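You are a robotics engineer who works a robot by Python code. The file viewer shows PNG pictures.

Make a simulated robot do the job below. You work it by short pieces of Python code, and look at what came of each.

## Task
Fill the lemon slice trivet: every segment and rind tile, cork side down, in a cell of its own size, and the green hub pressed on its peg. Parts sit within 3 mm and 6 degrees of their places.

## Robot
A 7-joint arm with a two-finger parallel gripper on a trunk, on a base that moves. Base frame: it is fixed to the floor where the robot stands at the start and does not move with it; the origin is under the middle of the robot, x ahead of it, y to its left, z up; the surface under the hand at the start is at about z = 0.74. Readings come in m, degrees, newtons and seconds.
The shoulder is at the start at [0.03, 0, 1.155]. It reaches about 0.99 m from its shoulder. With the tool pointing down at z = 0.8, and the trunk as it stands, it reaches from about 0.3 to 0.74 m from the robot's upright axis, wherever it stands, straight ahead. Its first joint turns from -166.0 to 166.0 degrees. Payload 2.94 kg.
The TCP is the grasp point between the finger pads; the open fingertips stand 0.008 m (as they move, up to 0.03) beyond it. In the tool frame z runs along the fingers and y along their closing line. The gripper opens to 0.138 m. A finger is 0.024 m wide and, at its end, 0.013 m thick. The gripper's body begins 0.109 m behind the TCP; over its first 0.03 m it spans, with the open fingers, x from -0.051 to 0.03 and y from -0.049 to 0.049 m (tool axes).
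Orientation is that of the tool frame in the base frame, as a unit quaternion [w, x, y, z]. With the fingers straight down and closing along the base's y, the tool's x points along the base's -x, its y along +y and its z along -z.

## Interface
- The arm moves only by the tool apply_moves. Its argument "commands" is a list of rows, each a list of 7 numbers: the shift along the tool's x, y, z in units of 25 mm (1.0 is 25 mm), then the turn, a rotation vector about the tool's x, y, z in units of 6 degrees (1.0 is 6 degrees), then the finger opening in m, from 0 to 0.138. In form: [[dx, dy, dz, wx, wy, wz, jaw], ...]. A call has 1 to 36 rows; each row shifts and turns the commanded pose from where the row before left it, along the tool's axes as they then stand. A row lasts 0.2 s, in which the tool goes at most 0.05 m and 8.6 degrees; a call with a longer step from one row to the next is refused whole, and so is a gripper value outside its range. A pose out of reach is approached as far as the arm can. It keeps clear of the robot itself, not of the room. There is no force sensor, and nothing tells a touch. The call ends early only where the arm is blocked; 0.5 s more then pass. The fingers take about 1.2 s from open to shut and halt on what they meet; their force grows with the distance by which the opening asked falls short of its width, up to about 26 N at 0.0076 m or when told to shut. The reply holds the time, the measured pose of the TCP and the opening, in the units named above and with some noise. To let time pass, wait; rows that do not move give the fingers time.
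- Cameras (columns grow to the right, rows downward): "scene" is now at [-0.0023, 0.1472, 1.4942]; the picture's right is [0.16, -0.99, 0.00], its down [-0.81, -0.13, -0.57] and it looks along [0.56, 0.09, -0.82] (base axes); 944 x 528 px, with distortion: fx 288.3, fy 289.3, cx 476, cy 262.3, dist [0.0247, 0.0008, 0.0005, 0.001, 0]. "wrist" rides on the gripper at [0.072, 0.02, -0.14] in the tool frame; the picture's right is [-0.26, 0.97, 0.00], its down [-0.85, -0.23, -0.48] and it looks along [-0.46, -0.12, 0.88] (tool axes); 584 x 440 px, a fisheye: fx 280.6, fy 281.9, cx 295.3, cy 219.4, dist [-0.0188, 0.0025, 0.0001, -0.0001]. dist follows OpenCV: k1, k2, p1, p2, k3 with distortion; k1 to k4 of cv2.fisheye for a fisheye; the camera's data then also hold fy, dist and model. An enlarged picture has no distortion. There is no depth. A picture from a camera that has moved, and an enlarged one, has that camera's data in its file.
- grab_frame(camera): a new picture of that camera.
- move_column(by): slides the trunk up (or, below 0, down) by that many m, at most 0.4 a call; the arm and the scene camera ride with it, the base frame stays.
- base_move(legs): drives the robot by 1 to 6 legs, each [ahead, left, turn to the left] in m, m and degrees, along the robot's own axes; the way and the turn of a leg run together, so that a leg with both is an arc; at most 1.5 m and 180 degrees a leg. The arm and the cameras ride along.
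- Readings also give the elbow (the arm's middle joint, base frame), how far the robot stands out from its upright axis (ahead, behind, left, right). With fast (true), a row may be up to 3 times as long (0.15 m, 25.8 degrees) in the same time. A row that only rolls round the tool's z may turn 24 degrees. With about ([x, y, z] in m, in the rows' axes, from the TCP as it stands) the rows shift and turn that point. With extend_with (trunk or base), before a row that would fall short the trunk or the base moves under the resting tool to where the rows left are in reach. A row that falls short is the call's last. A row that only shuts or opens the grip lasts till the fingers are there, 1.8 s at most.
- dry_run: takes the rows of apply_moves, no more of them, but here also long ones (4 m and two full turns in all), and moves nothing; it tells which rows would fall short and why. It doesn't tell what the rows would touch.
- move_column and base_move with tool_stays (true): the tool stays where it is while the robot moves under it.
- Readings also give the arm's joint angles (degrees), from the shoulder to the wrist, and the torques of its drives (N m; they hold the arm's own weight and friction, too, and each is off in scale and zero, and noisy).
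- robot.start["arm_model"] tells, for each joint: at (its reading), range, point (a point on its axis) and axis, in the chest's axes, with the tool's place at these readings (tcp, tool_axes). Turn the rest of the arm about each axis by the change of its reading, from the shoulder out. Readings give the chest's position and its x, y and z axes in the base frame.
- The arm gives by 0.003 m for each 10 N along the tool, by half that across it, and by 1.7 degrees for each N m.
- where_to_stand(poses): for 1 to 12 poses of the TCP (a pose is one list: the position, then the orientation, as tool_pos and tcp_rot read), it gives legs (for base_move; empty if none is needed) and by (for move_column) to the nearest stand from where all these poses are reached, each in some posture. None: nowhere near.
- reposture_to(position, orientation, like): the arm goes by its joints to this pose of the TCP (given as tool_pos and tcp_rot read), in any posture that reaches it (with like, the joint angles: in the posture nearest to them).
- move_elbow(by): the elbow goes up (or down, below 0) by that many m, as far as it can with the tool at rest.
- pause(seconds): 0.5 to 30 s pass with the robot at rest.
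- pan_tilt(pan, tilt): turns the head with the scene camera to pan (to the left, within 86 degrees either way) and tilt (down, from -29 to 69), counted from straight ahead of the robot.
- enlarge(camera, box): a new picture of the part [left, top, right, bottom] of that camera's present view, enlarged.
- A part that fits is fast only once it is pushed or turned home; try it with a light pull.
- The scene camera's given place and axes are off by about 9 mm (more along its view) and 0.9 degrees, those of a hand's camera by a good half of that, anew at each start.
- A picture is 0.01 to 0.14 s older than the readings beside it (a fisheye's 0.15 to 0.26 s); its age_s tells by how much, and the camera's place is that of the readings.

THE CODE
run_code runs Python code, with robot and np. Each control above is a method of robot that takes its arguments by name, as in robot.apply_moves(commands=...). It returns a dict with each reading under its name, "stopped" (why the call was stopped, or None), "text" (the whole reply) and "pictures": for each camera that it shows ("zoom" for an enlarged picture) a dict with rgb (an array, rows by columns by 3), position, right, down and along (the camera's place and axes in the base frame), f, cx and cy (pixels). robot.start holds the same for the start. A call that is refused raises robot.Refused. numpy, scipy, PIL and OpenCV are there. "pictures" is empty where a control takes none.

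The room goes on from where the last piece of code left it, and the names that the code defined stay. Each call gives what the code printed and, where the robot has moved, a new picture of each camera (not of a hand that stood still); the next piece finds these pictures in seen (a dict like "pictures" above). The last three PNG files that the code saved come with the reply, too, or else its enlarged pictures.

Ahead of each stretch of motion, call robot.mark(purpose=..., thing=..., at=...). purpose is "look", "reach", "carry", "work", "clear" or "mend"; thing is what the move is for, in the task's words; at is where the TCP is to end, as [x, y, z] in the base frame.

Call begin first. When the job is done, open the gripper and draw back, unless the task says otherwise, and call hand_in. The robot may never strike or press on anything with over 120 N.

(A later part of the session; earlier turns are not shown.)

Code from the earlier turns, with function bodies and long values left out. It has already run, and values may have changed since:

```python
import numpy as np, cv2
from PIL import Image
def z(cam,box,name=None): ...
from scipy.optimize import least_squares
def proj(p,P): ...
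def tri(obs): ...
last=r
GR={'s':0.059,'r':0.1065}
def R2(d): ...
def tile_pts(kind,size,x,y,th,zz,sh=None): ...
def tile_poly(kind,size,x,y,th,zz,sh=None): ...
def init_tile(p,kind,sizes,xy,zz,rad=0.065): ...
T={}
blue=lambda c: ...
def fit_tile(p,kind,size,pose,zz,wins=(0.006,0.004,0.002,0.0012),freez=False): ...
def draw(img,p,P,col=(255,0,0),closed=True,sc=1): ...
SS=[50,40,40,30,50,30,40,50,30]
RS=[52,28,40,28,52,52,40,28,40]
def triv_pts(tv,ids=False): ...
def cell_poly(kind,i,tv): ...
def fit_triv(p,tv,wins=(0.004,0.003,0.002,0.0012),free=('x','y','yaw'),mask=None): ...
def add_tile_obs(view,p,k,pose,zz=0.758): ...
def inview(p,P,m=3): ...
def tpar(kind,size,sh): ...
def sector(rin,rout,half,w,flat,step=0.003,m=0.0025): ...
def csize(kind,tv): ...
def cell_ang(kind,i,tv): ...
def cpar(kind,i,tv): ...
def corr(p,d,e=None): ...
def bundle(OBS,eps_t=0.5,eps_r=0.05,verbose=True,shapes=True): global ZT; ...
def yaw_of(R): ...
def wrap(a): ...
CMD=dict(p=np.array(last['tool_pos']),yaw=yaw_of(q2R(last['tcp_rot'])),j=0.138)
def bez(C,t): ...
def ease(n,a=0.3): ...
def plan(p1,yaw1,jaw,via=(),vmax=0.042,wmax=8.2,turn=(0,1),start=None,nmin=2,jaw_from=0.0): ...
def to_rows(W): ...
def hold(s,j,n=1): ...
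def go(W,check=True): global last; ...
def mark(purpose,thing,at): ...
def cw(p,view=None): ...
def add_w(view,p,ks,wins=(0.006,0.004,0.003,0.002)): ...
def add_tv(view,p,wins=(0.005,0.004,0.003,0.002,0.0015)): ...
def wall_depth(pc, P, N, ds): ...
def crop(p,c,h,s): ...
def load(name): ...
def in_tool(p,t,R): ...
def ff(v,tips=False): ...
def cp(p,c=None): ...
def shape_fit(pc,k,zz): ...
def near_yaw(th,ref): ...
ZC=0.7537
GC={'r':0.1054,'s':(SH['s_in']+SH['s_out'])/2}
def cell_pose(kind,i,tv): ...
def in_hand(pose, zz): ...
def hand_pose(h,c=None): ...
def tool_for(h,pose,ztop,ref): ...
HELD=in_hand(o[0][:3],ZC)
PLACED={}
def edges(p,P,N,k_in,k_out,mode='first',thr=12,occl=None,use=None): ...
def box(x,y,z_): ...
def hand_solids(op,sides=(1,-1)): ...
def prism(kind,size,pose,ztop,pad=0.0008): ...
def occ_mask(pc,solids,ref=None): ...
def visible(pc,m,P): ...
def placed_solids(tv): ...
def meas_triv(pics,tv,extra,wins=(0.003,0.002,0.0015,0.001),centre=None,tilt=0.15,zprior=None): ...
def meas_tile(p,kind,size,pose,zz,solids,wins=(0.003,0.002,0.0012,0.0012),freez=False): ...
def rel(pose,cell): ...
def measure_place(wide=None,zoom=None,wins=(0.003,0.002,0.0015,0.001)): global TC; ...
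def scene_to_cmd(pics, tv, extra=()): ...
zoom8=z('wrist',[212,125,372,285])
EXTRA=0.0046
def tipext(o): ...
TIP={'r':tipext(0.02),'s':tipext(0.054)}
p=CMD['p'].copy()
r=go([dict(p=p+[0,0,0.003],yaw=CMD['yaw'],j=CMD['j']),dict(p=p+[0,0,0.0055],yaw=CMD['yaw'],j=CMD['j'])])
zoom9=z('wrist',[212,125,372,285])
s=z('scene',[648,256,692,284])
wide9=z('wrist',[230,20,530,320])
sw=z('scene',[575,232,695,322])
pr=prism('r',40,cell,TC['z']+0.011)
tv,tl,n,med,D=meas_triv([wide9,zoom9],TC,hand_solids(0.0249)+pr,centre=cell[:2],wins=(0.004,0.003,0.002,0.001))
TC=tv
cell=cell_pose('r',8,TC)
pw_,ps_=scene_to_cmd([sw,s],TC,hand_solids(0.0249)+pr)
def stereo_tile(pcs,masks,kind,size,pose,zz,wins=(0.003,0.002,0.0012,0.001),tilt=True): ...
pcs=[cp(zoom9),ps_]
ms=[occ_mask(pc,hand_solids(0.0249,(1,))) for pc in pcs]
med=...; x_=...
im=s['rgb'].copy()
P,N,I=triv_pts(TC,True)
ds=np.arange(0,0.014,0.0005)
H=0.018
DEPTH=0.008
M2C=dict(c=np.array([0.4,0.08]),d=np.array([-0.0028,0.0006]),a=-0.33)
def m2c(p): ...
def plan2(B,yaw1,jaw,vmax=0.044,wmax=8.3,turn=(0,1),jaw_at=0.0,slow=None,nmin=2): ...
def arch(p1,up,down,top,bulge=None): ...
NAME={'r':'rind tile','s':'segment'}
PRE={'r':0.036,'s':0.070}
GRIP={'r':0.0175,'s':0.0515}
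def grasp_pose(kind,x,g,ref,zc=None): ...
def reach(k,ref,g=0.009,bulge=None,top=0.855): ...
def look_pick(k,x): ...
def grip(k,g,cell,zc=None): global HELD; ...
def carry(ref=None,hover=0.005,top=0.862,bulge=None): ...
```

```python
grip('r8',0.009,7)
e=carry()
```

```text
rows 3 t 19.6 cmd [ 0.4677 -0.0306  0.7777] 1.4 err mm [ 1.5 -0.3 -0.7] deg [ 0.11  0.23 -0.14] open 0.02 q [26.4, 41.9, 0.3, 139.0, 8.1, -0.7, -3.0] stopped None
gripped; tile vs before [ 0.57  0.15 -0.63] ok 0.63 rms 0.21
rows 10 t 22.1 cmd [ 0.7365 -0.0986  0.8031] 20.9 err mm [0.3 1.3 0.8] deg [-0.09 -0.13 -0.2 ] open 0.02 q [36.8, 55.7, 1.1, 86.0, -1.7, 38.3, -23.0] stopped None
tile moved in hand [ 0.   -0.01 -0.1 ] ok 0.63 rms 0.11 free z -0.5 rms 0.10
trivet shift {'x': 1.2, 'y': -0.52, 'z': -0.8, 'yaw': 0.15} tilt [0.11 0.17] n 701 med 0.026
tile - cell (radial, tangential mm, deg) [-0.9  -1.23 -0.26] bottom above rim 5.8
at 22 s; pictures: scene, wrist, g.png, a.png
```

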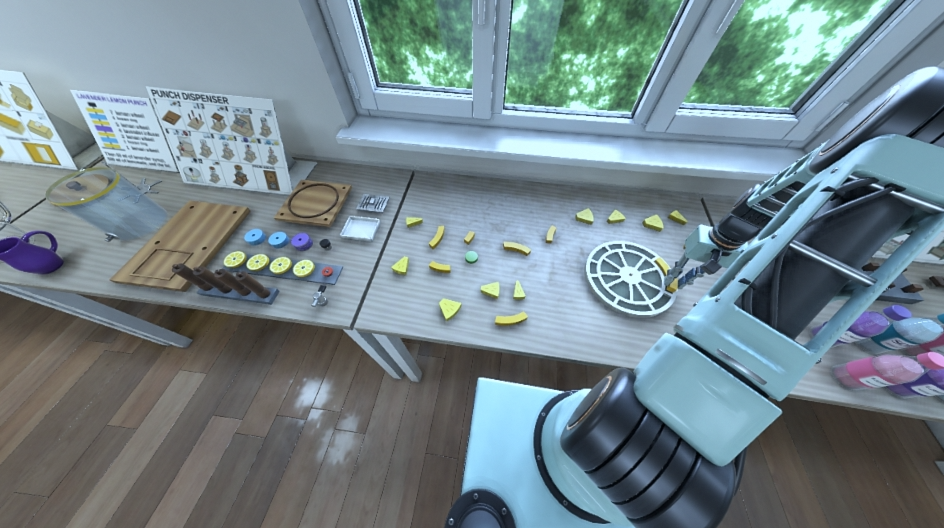

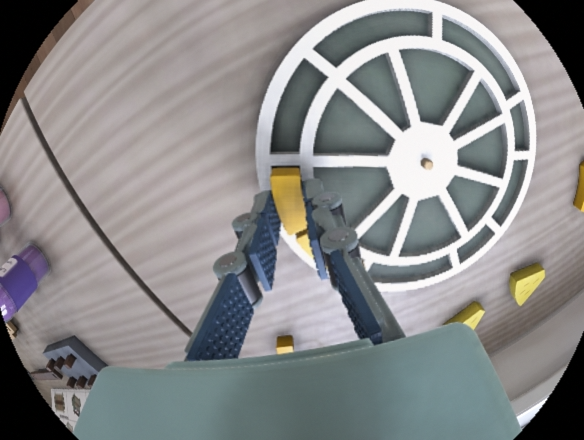

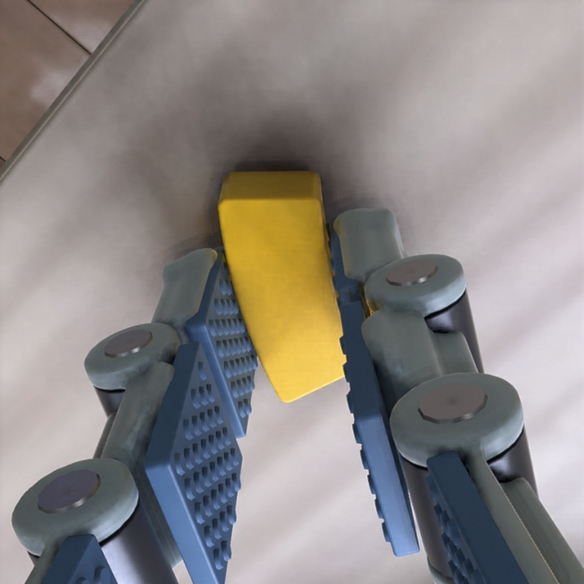

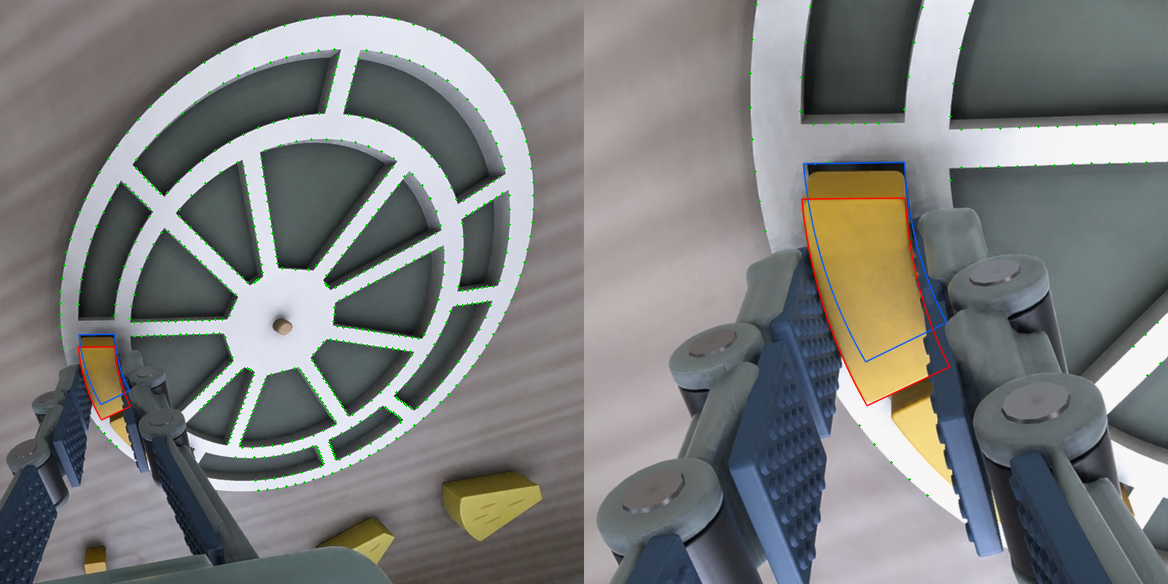

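```python
def worst(e,h):
    Q=tile_poly(h['kind'],h['size'],0,0,0,0)[:,:2]; return np.linalg.norm(Q@R2(e[2]).T-Q+e[:2]*1e-3,axis=1).max()*1000
def insert(e,conflict=False,tol=0.6):
    global TC
    h=HELD
    for i in range(2):
        if worst(e,h)<tol: break
        gap=hand_pose(h)[1]-H-TC['z']
        p1,y1=tool_for(h,cell_pose(h['kind'],h['cell'],TC),TC['z']+H+(0.002 if gap>0.003 else max(gap-0.0006,0.0008)),CMD['yaw'])
        go([dict(p=p1,yaw=y1,j=CMD['j'])]); e=measure_place()[0]; tol=0.85
    ztop=TC['z']+(H-DEPTH+h['g']+0.001 if conflict else max(H-DEPTH+0.0004,h['g']+0.0012))
    p1,y1=tool_for(h,cell_pose(h['kind'],h['cell'],TC),ztop,CMD['yaw']); z0=TC['z']; d=CMD['p'][2]-p1[2]
    fr=(0.25,0.7,1) if d>0.006 else (0.4,1)
    go([dict(p=np.r_[p1[:2],CMD['p'][2]-d*f],yaw=y1,j=CMD['j']) for f in fr]); print(last['joint torques'])
    e=measure_place()[0]; h['short']=z0-TC['z']; h['depth']=TC['z']-(hand_pose(h)[1]-H)
    print('short by %.1f mm, in by %.1f mm'%(h['short']*1000,h['depth']*1000))
    return e
e=insert(e)
```

```text
rows 1 t 22.6 cmd [ 0.7379 -0.099   0.7993] 21.2 err mm [0.1 1.  0.7] deg [-0.09 -0.13  0.02] open 0.02 q [36.8, 56.4, 1.2, 85.4, -1.9, 38.2, -23.4] stopped None
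tile moved in hand [0.   0.   0.06] ok 0.63 rms 0.14 free z -0.6 rms 0.12
trivet shift {'x': -0.59, 'y': -0.01, 'z': -0.62, 'yaw': -0.24} tilt [-0.16  0.2 ] n 687 med 0.027
tile - cell (radial, tangential mm, deg) [0.2  1.   0.29] bottom above rim 2.6
rows 1 t 23.1 cmd [ 0.7369 -0.0991  0.7987] 20.9 err mm [-0.8  1.4 -1.3] deg [-0.09 -0.13 -0.03] open 0.02 q [36.8, 56.4, 1.1, 85.8, -1.8, 37.8, -23.1] stopped None
tile moved in hand [ 0.  0. -0.] ok 0.63 rms 0.14 free z -0.6 rms 0.12
trivet shift {'x': -0.25, 'y': -0.07, 'z': 0.43, 'yaw': -0.27} tilt [-0.17  0.2 ] n 692 med 0.026
tile - cell (radial, tangential mm, deg) [0.02 0.76 0.27] bottom above rim 1.6
rows 3 t 24.0 cmd [ 0.7362 -0.0994  0.7895] 20.6 err mm [1.  0.3 0.3] deg [0.   0.   0.11] open 0.02 q [36.8, 57.4, 1.1, 85.4, -1.7, 37.2, -23.1] stopped None
[0.18, -22.03, 0.69, -5.12, 0.1, -0.13, 0.01]
tile moved in hand [-0.02 -0.05 -0.06] ok 0.63 rms 0.12 free z -1.1 rms 0.09
trivet shift {'x': 0.46, 'y': -0.02, 'z': -0.8, 'yaw': 0.23} tilt [-0.1   0.18] n 682 med 0.031
tile - cell (radial, tangential mm, deg) [-0.19 -0.91 -0.3 ] bottom above rim -6.8
short by 0.8 mm, in by 6.8 mm
at 24 s; pictures: scene, wrist, a.png
```

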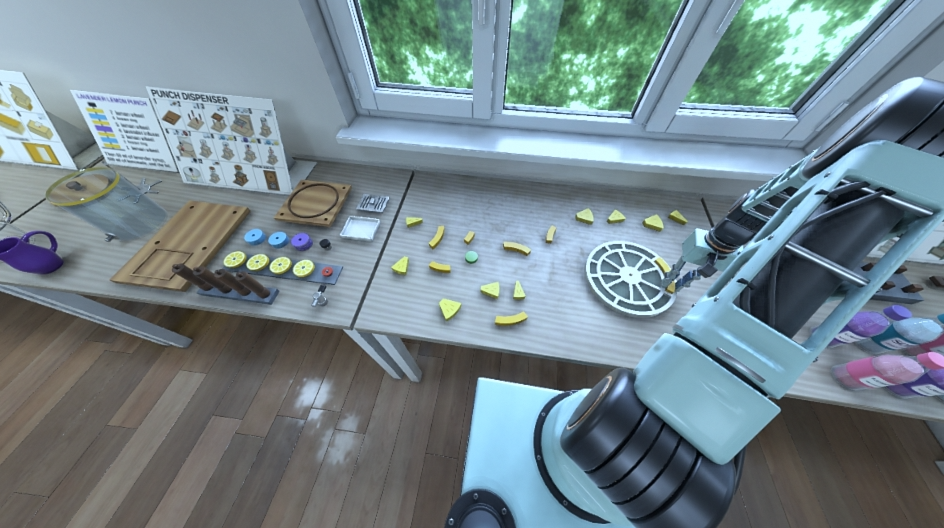

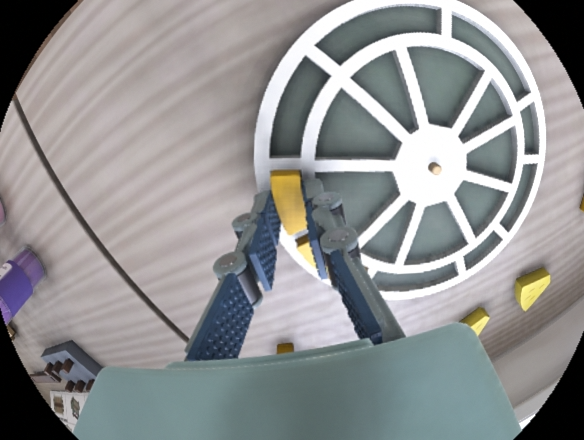

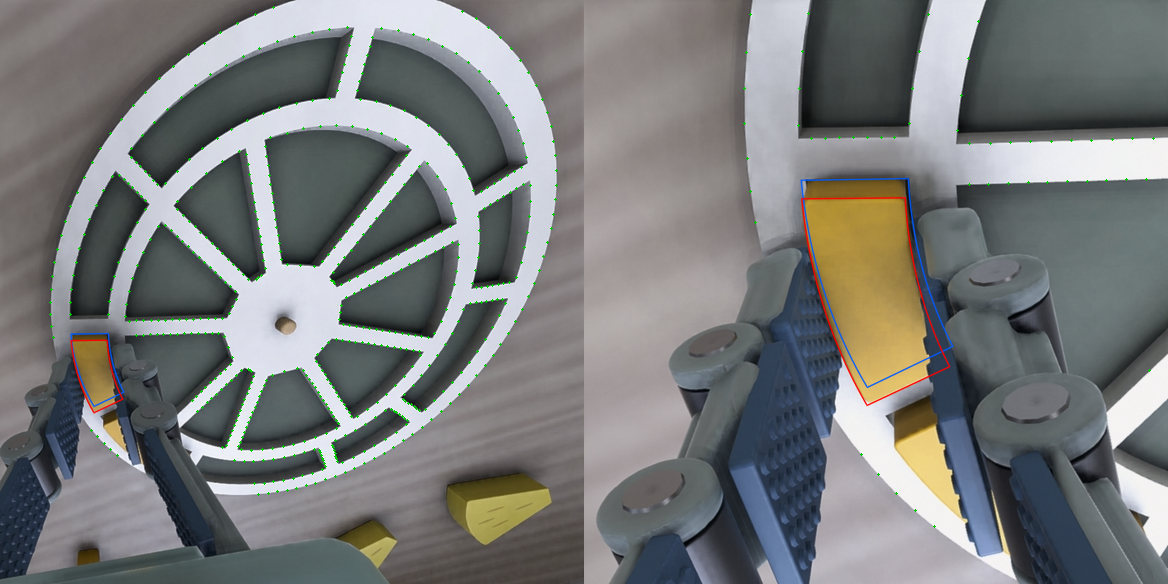

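```python
def release():
    h=HELD; mark('clear',NAME[h['kind']],CMD['p']+[0,0,0.018])
    go(hold(CMD,round(last['opening']+0.005,4),1),check=False); PLACED[(h['kind'],h['cell'])]=h['k']
def reach(k,ref,g=0.009,bulge=None,top=0.855):
    t=T[k]; kind=t['kind']; x=t.get('cmd',m2c(t['pose'])); pg,yg=grasp_pose(kind,x,g,ref); hp=np.r_[pg[:2],ZC+TIP[kind]+0.022]
    mark('reach',NAME[kind],pg)
    go(plan2(arch(hp,0.018,0.004,top,bulge),yg,PRE[kind],turn=(0.018,0.004),jaw_at=0.035))
    return look_pick(k,x)
release(); Image.fromarray(z('wrist',[212,125,372,285])['rgb']).save('r.png')
reach('r5',18)
grip('r5',0.009,2)
e=carry()
```

```text
rows 1 t 24.5 cmd [ 0.7362 -0.0994  0.7895] 20.6 err mm [0.9 0.2 0.2] deg [-0.11 -0.02  0.24] open 0.0247 q [36.8, 57.4, 1.1, 85.4, -1.7, 37.2, -23.1] stopped None
rows 12 t 27.4 cmd [0.6831 0.2634 0.8087] 18.2 err mm [ 0.7  0.7 -0.1] deg [-0.34 -0.05 -0.01] open 0.0355 q [-1.3, 60.6, -1.3, 74.1, 1.2, 45.4, 14.2] stopped None
r5 found [  0.6823   0.2639 108.381    0.7537] vs plan [-0.3  0.6  0.2] ok 1.00 rms 0.10 free z -0.7 rms 0.07
rows 3 t 28.8 cmd [0.6826 0.2629 0.7777] 18.4 err mm [0.6 1.1 0.4] deg [-0.23 -0.04 -0.19] open 0.0202 q [-1.2, 63.9, -1.2, 73.1, 1.3, 43.0, 14.0] stopped None
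gripped; tile vs before [-0.22 -0.23  0.95] ok 0.67 rms 0.10
rows 8 t 30.8 cmd [0.7115 0.1043 0.8013] -6.8 err mm [2.6 1.8 0.5] deg [-0.34  0.02  0.01] open 0.0202 q [10.9, 56.4, -6.0, 85.3, 7.6, 38.8, 19.0] stopped None
tile moved in hand [-0.21 -0.04 -0.65] ok 0.69 rms 0.10 free z -0.6 rms 0.13
trivet shift {'x': -0.81, 'y': -0.29, 'z': 1.4, 'yaw': 0.02} tilt [0.13 0.39] n 556 med 0.027
tile - cell (radial, tangential mm, deg) [ 0.16 -0.86 -0.67] bottom above rim 3.6
at 31 s; pictures: scene, wrist, p.png, g.png, a.png
```

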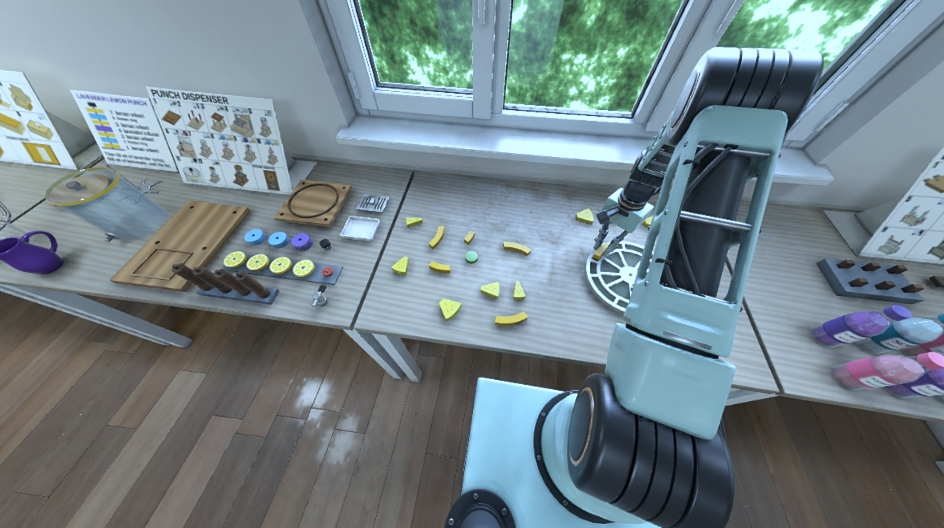

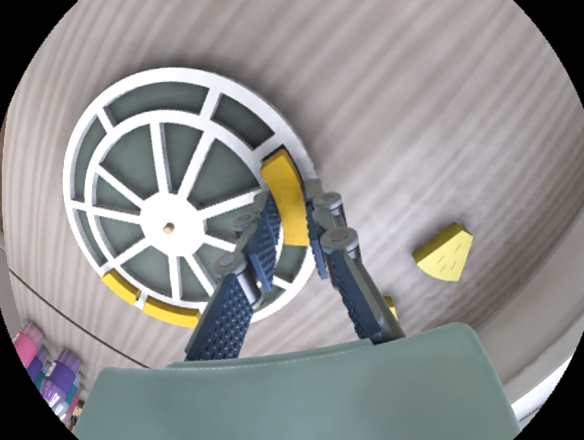

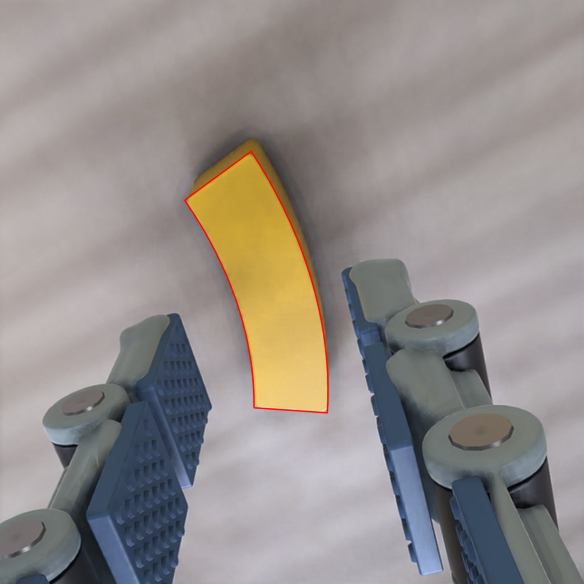

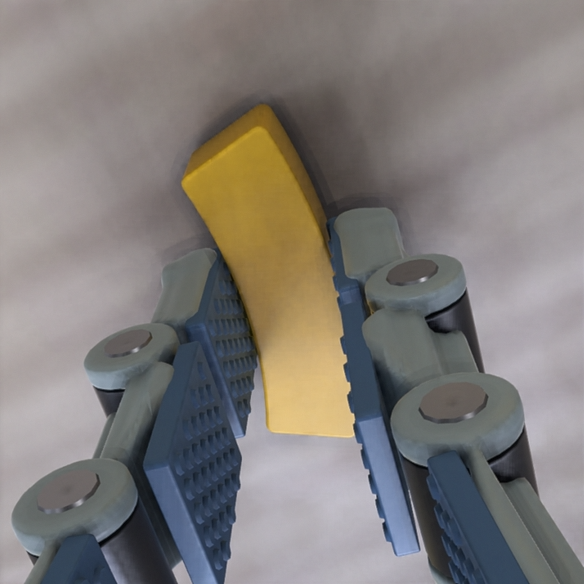

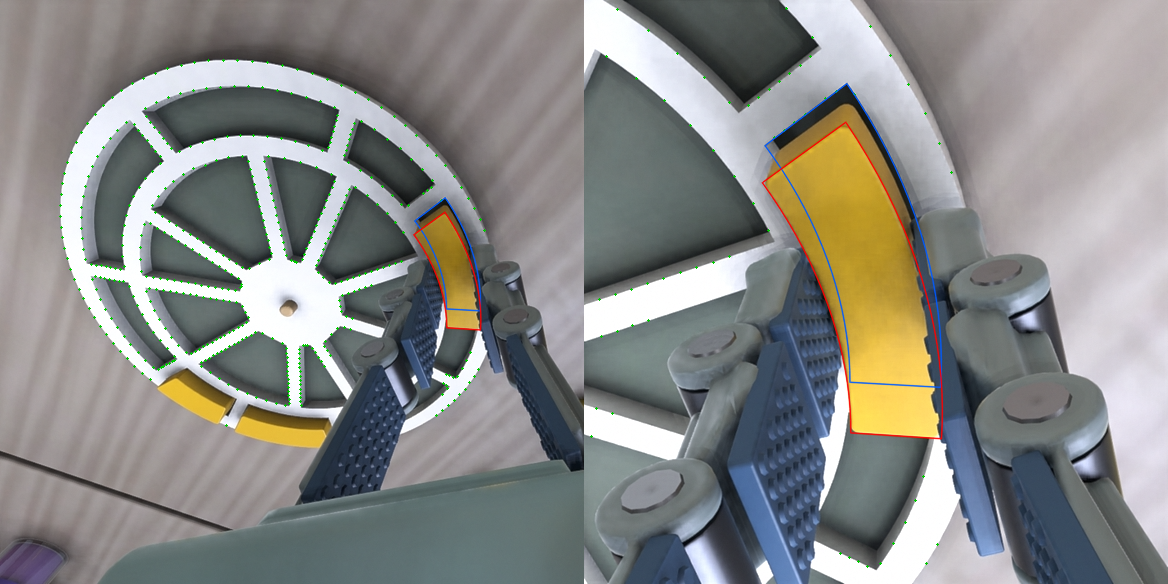

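```python
def insert(e,conflict=False,bias=(0,0)):
    global TC
    h=HELD; aim=cell_pose(h['kind'],h['cell'],TC); aim[:2]+=R2(aim[2])@np.array(bias)*1e-3
    ztop=TC['z']+(H-DEPTH+h['g']+0.001 if conflict else max(H-DEPTH+0.0002,h['g']+0.001))
    p1,y1=tool_for(h,aim,ztop,CMD['yaw']); z0=TC['z']; d=CMD['p'][2]-p1[2]; gap=hand_pose(h)[1]-H-TC['z']
    d1=min(max(gap-0.002,0.0005),d*0.6); zs=[d1,d1+(d-d1)*0.55,d] if d-d1>0.004 else [d1,d]
    go([dict(p=np.r_[p1[:2],CMD['p'][2]-f],yaw=y1,j=CMD['j']) for f in zs]); print(last['joint torques'])
    e=measure_place()[0]; h['short']=z0-TC['z']; h['depth']=TC['z']-(hand_pose(h)[1]-H)
    print('short by %.1f mm, in by %.1f mm'%(h['short']*1000,h['depth']*1000))
    return e
e=insert(e)
```

```text
rows 3 t 31.8 cmd [0.7107 0.1042 0.7899] -6.1 err mm [0.2 0.2 0.1] deg [-0.23  0.01 -0.09] open 0.0202 q [10.9, 57.6, -5.8, 85.2, 7.6, 37.6, 18.6] stopped None
[-0.08, -22.41, -0.18, -4.95, 0.21, -0.02, 0.02]
tile moved in hand [0.08 0.03 0.21] ok 0.67 rms 0.11 free z -0.8 rms 0.07
trivet shift {'x': 0.16, 'y': -0.84, 'z': -0.69, 'yaw': 0.09} tilt [0.01 0.43] n 542 med 0.026
tile - cell (radial, tangential mm, deg) [0.9  0.11 0.12] bottom above rim -7.1
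short by 0.7 mm, in by 7.1 mm
at 32 s; pictures: scene, wrist, a.png
```

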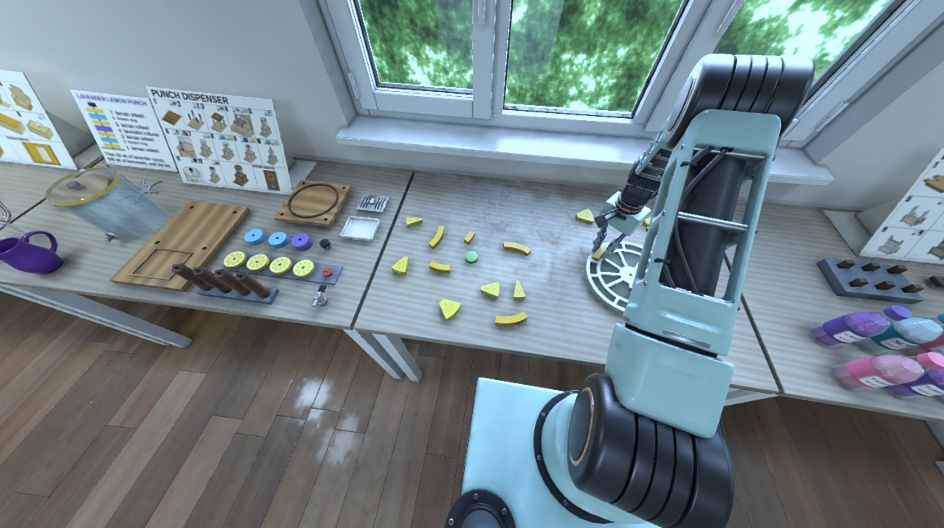

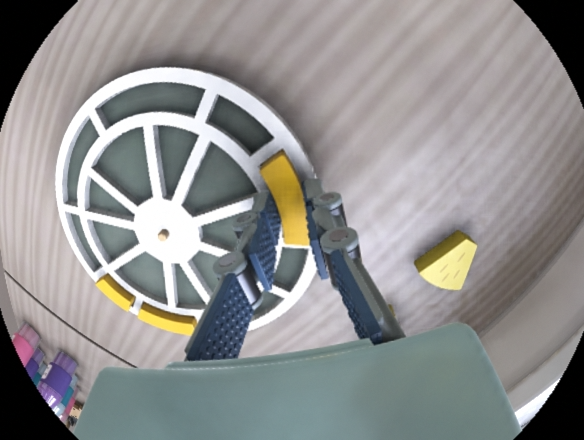

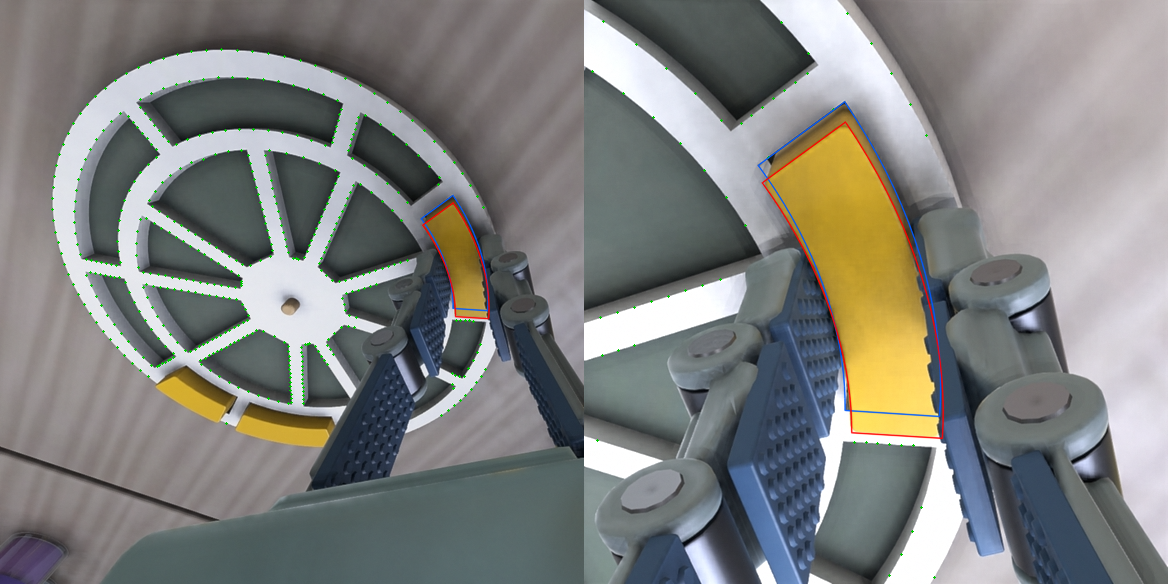

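```python
def cycle(k,ref,cell,ref2=None,g=0.009,conflict=False,b1=None,b2=None):
    release(); reach(k,ref,g,bulge=b1); grip(k,g,cell); e=carry(ref2,bulge=b2)
    assert worst(e,HELD)<4, 'far off'
    return insert(e,conflict)
e=cycle('r2',14,1,140)
```

```text
rows 1 t 32.3 cmd [0.7107 0.1042 0.7899] -6.1 err mm [0.1 0.3 0.1] deg [-0.23  0.01 -0.09] open 0.0247 q [10.9, 57.6, -5.8, 85.3, 7.6, 37.6, 18.6] stopped None
rows 13 t 35.4 cmd [0.4963 0.4543 0.8087] 13.4 err mm [0.3 1.8 0.9] deg [-0.1  -0.13 -0.21] open 0.0359 q [-28.0, 61.4, -3.7, 72.2, 4.3, 46.6, 42.6] stopped None
r2 found [  0.4955   0.4524 283.6236   0.7537] vs plan [ 0.5 -1.2  0.2] ok 1.00 rms 0.23 free z -3.3 rms 0.05
rows 3 t 36.6 cmd [0.4953 0.4535 0.7777] 13.6 err mm [0.7 1.3 0.5] deg [-0.13  0.1   0.16] open 0.02 q [-27.9, 64.7, -3.4, 71.2, 4.3, 44.3, 42.1] stopped None
gripped; tile vs before [0.35 0.89 0.21] ok 0.61 rms 0.28
rows 18 t 40.7 cmd [0.7682 0.0783 0.802 ] 140.1 err mm [1.1 0.8 1.4] deg [-0.15 -0.07 -0.07] open 0.02 q [33.3, 64.7, 24.8, 72.3, -30.2, 49.2, -108.8] stopped None
tile moved in hand [-0.01 -0.05 -0.79] ok 0.61 rms 0.23 free z -0.1 rms 0.23
trivet shift {'x': -1.61, 'y': 2.68, 'z': 1.4, 'yaw': 0.03} tilt [ 0.03 -0.07] n 631 med 0.026
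tile - cell (radial, tangential mm, deg) [-1.04 -3.06 -0.83] bottom above rim 3.6
rows 3 t 41.6 cmd [0.7665 0.0811 0.7906] 140.9 err mm [ 0.8  0.7 -0. ] deg [0.   0.   0.08] open 0.02 q [33.7, 66.3, 26.1, 72.1, -32.6, 48.7, -108.2] stopped None
[0.16, -24.15, 3.82, -5.3, 0.11, -0.16, 0.03]
tile moved in hand [-0.1   0.01  0.13] ok 0.61 rms 0.30 free z -0.2 rms 0.28
trivet shift {'x': -0.41, 'y': -0.27, 'z': -3.04, 'yaw': -0.16} tilt [-0.09  0.02] n 628 med 0.033
tile - cell (radial, tangential mm, deg) [0.36 0.16 0.29] bottom above rim -4.8
short by 3.0 mm, in by 4.8 mm
at 42 s; pictures: scene, wrist, p.png, g.png, a.png
```

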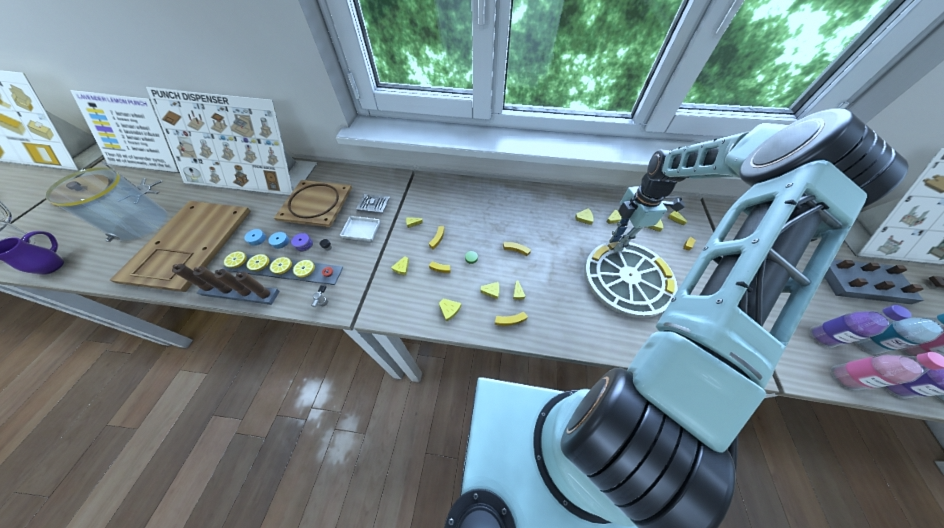

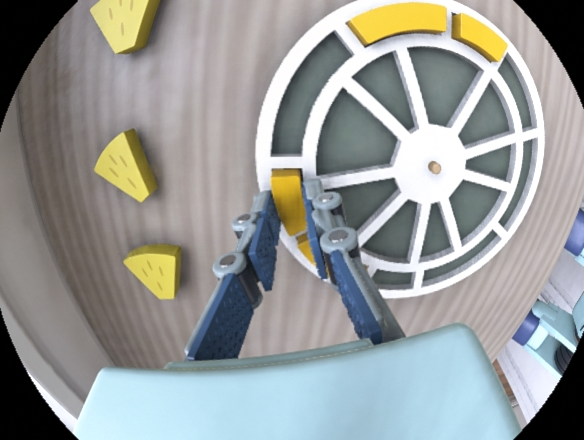

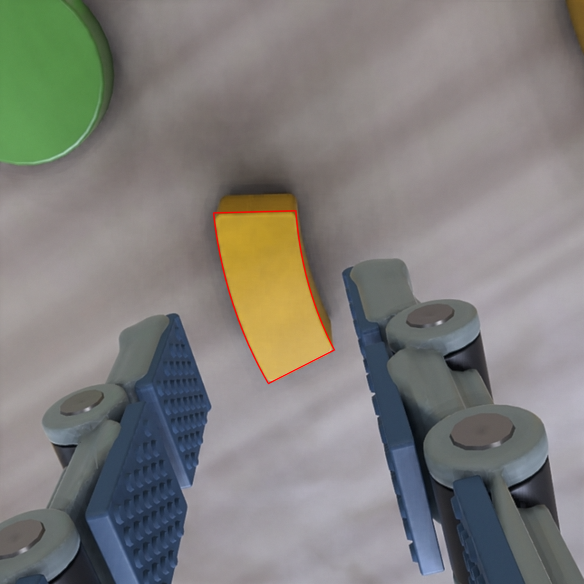

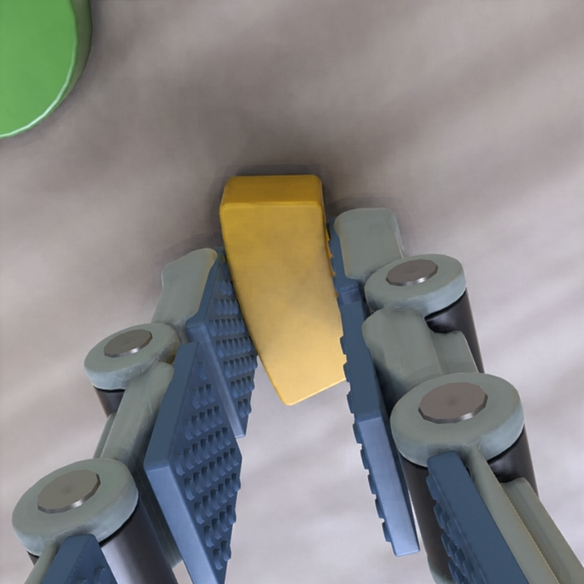

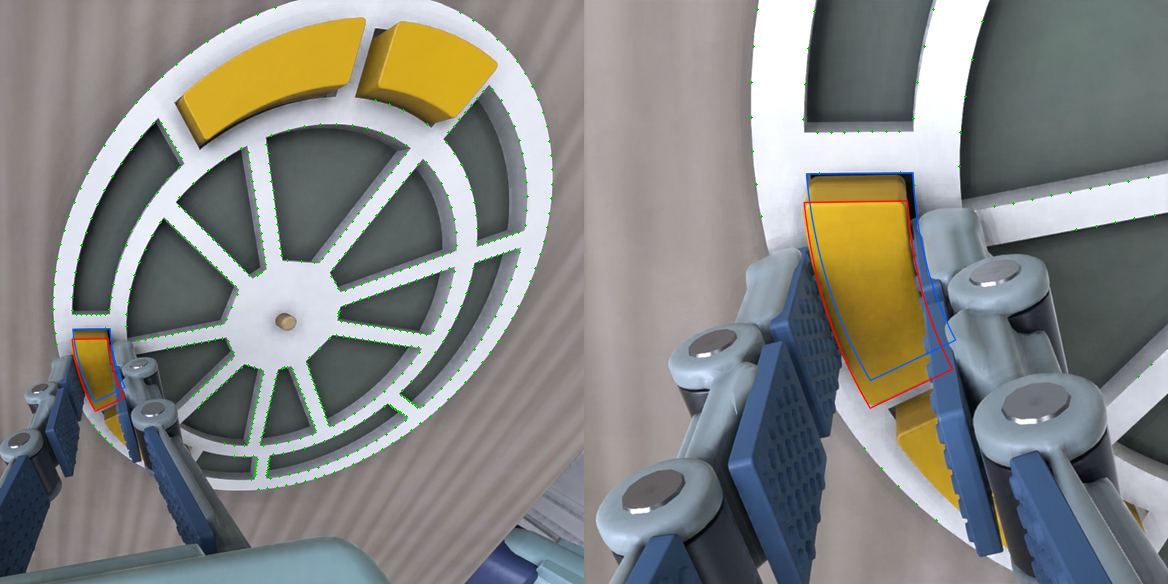

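```python
e,w_,z_=measure_place(); print(w_['age_s'],w_['position'],cp(w_)['position'],last['text'])
```

```text
tile moved in hand [-0.    0.   -0.01] ok 0.61 rms 0.31 free z -0.3 rms 0.30
trivet shift {'x': -0.01, 'y': 0.03, 'z': -0.04, 'yaw': -0.0} tilt [-0.09  0.02] n 623 med 0.033
tile - cell (radial, tangential mm, deg) [0.34 0.14 0.28] bottom above rim -4.7
0.178 [0.8108 0.0215 0.9312] [0.8097 0.0168 0.9345] t: 41.6
tool_pos: [0.7673, 0.0818, 0.7906]
tcp_rot: [0.0, 0.943, -0.334, 0.0]
opening: 0.02
joint angles: [33.7, 66.3, 26.1, 72.1, -32.6, 48.7, -108.2]
joint torques: [0.16, -24.15, 3.82, -5.3, 0.11, -0.16, 0.03]
elbow: [0.5197, -0.0552, 1.272]
joints allow a turn about the tool's z of: [330.0, -70.0]
trunk travel left (down, up): [-0.375, 0.079]
robot x, y, heading: [0.1505, -0.0757, 32.4]
stands out: [0.66, 0.283, 0.283, 0.293]
chest position: [0.1529, -0.0798, 1.1542]
chest axes: [[0.8431, 0.5378, -0.0001], [-0.5378, 0.8431, 0.0001], [0.0001, 0.0, 1.0]]
head pan, tilt: [9.0, 55.6]
at 42 s; pictures: a.png
```

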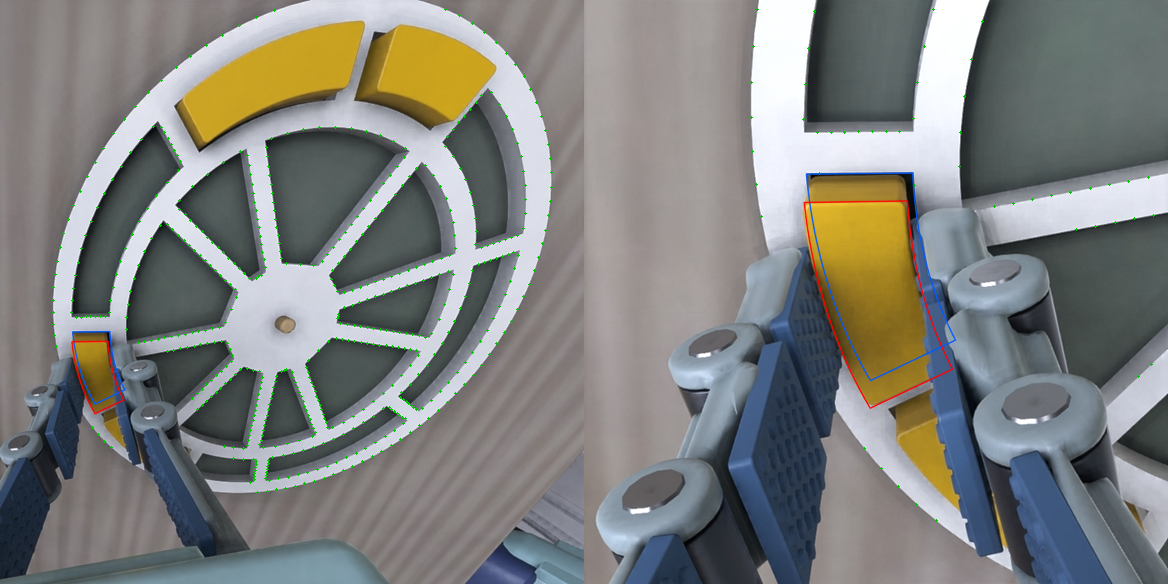

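```python
TC['z']=0.7558
def insert(e,conflict=False,bias=(0,0)):
    global TC
    h=HELD; aim=cell_pose(h['kind'],h['cell'],TC); aim[:2]+=R2(aim[2])@np.array(bias)*1e-3
    ztop=TC['z']+(H-DEPTH+h['g']+0.001 if conflict else max(H-DEPTH+0.0002,h['g']+0.001))
    p1,y1=tool_for(h,aim,ztop,CMD['yaw']); z0=TC['z']; d=CMD['p'][2]-p1[2]; gap=hand_pose(h)[1]-H-TC['z']
    d1=min(max(gap-0.002,0.0005),d*0.6); zs=[d1,d1+(d-d1)*0.45,d-0.0006,d] if d-d1>0.004 else [d1,d-0.0004,d]
    go([dict(p=np.r_[p1[:2],CMD['p'][2]-f],yaw=y1,j=CMD['j']) for f in zs]); print(last['joint torques'])
    e=measure_place()[0]; h['short']=z0-TC['z']; h['depth']=TC['z']-(hand_pose(h)[1]-H); h['z0']=z0
    print('short by %.1f mm, in by %.1f mm'%(h['short']*1000,h['depth']*1000))
    return e
def release():
    h=HELD; mark('clear',NAME[h['kind']],CMD['p']+[0,0,0.018])
    go(hold(CMD,round(last['opening']+0.005,4),1),check=False); PLACED[(h['kind'],h['cell'])]=h['k']
    if 'z0' in h: TC['z']=h['z0']
release(); a=z('wrist',[212,125,372,285]); w_=z('wrist',[230,20,530,320])
cell=cell_pose('r',1,TC); tv=meas_triv([w_,a],TC,hand_solids(0.025)+prism('r',28,cell,TC['z']+0.011),centre=cell[:2],wins=(0.004,0.003,0.002,0.001))[0]; print('z now',tv['z'])
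reach('r6',141); grip('r6',0.009,4); e=carry(68)
assert worst(e,HELD)<4
e=insert(e)
```

```text
rows 1 t 42.2 cmd [0.7665 0.0811 0.7906] 140.9 err mm [0.8 0.8 0.2] deg [-0.04 -0.11  0.08] open 0.0249 q [33.7, 66.3, 26.1, 72.1, -32.6, 48.7, -108.2] stopped None
z now 0.7559065471201603
rows 13 t 45.2 cmd [0.359  0.1764 0.8087] 141.2 err mm [ 1.  -0.5 -0.5] deg [-0.04 -0.11 -0.23] open 0.0355 q [-14.6, 36.2, 5.9, 139.4, -39.1, 5.9, -50.1] stopped None
r6 found [  0.3569   0.1771 231.5503   0.7537] vs plan [-0.4 -2.1  0.4] ok 1.00 rms 0.17 free z 1.5 rms 0.07
rows 3 t 46.7 cmd [0.3576 0.178  0.7777] 141.6 err mm [ 0.2 -0.7  0.5] deg [-0.15 -0.07 -0.2 ] open 0.0201 q [-20.5, 42.0, 0.2, 137.7, -39.6, 0.5, -48.6] stopped None
gripped; tile vs before [-0.59  0.98  1.57] ok 0.71 rms 0.33
rows 12 t 49.6 cmd [0.6004 0.0408 0.8028] 66.6 err mm [-0.2  0.4 -0.1] deg [-0.03 -0.16  0.15] open 0.0201 q [24.8, 44.7, 7.3, 114.3, -14.0, 21.6, -40.7] stopped None
tile moved in hand [ 0.03 -0.12 -0.11] ok 0.64 rms 0.24 free z 1.3 rms 0.16
trivet shift {'x': 2.23, 'y': -0.52, 'z': 0.28, 'yaw': 0.07} tilt [-0.13 -0.03] n 509 med 0.028
tile - cell (radial, tangential mm, deg) [ 2.3   0.08 -0.18] bottom above rim 4.7
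rows 4 t 50.6 cmd [0.6026 0.04   0.7903] 66.8 err mm [ 1.   0.5 -0.3] deg [-0.03 -0.16 -0.03] open 0.0201 q [24.6, 46.7, 6.8, 113.3, -14.4, 20.6, -40.7] stopped None
[-0.22, -18.46, 0.91, -3.03, 0.1, -0.02, 0.04]
tile moved in hand [ 0.03 -0.    0.06] ok 0.71 rms 0.22 free z 1.5 rms 0.21
trivet shift {'x': -0.27, 'y': 0.46, 'z': -2.33, 'yaw': 0.01} tilt [-0.35 -0.04] n 484 med 0.026
tile - cell (radial, tangential mm, deg) [-0.39  0.31  0.05] bottom above rim -5.5
short by 2.3 mm, in by 5.5 mm
at 51 s; pictures: scene, wrist, p.png, g.png, a.png
```

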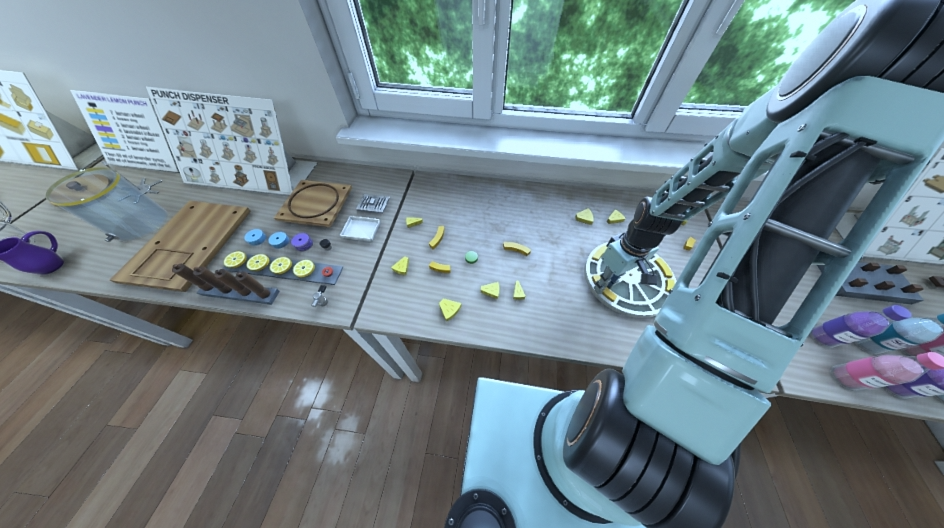

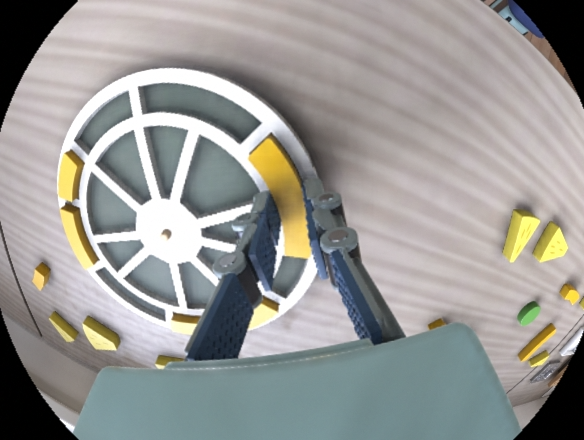

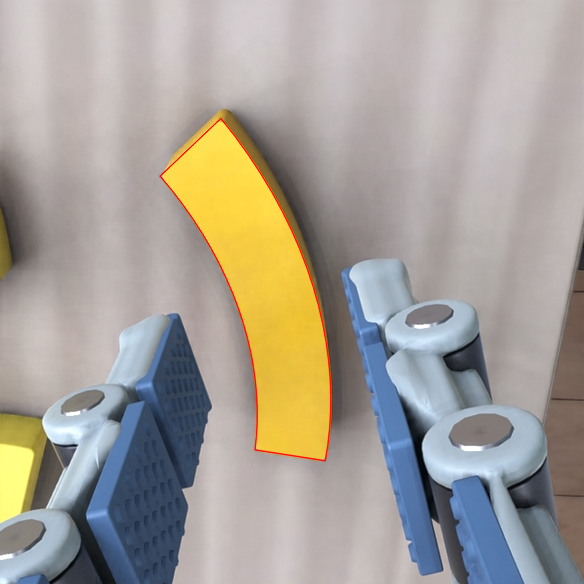

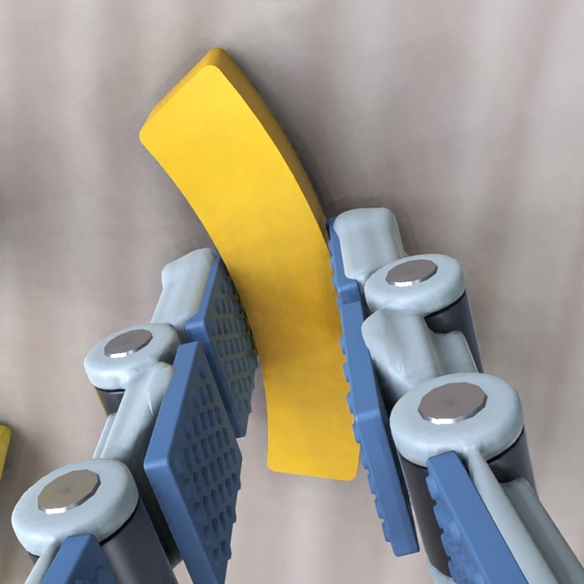

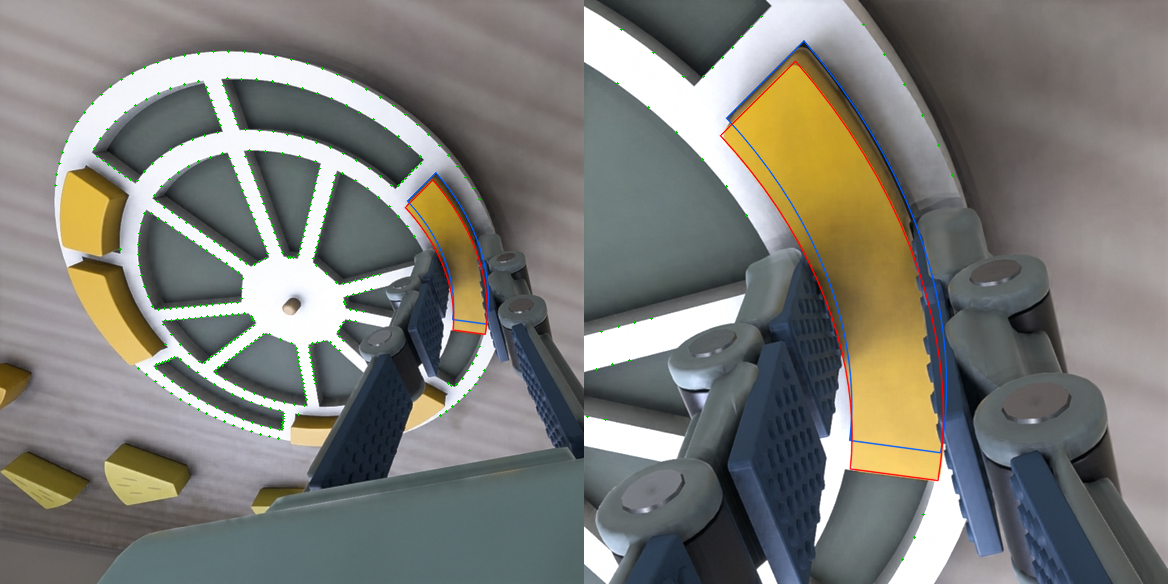

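```python
e=cycle('r4',112,0,100)
```

```text
rows 1 t 51.1 cmd [0.6026 0.04   0.7903] 66.8 err mm [ 0.9  0.5 -0.3] deg [-0.03 -0.16 -0.03] open 0.0249 q [24.6, 46.7, 6.8, 113.3, -14.4, 20.6, -40.7] stopped None
rows 10 t 53.6 cmd [0.5678 0.3136 0.8087] 111.6 err mm [0.3 1.2 0.4] deg [0.   0.   0.04] open 0.0357 q [1.1, 54.9, 18.0, 90.5, -24.0, 38.4, -50.3] stopped None
r4 found [ 0.568   0.3139 21.4763  0.7537] vs plan [-0.8  0.2 -0.1] ok 0.91 rms 0.25 free z 2.3 rms 0.08
rows 3 t 54.9 cmd [0.567  0.3135 0.7777] 111.5 err mm [-0.4  0.9  0.1] deg [0.   0.   0.03] open 0.0204 q [0.2, 58.5, 16.7, 89.5, -24.9, 35.6, -49.6] stopped None
gripped; tile vs before [ 0.95  0.04 -0.81] ok 0.66 rms 0.12
rows 12 t 57.8 cmd [0.8032 0.0189 0.8031] 101.1 err mm [-0.9  0.2 -0.1] deg [0.   0.   0.14] open 0.0204 q [34.4, 66.6, 17.8, 64.9, -21.0, 51.4, -82.4] stopped None
tile moved in hand [-0.12  0.1  -0.43] ok 0.64 rms 0.10 free z 2.2 rms 0.04
trivet shift {'x': 0.23, 'y': 0.53, 'z': -0.13, 'yaw': -0.14} tilt [ 0.04 -0.12] n 542 med 0.029
tile - cell (radial, tangential mm, deg) [-0.45 -0.13 -0.3 ] bottom above rim 5.1
rows 4 t 59.0 cmd [0.8036 0.0191 0.7902] 101.4 err mm [-0.6  0.8 -0.2] deg [-0.07 -0.09 -0.16] open 0.0204 q [34.1, 68.1, 17.5, 64.0, -21.2, 50.7, -82.3] stopped None
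[0.89, -24.18, 2.68, -6.66, 0.14, -0.02, -0.06]
tile moved in hand [ 0.   -0.    0.02] ok 0.64 rms 0.13 free z 2.6 rms 0.07
trivet shift {'x': -0.1, 'y': -1.43, 'z': -0.33, 'yaw': 0.26} tilt [-0.15 -0.03] n 538 med 0.030
tile - cell (radial, tangential mm, deg) [ 0.35  0.9  -0.25] bottom above rim -7.5
short by 0.3 mm, in by 7.5 mm
at 59 s; pictures: scene, wrist, p.png, g.png, a.png
```

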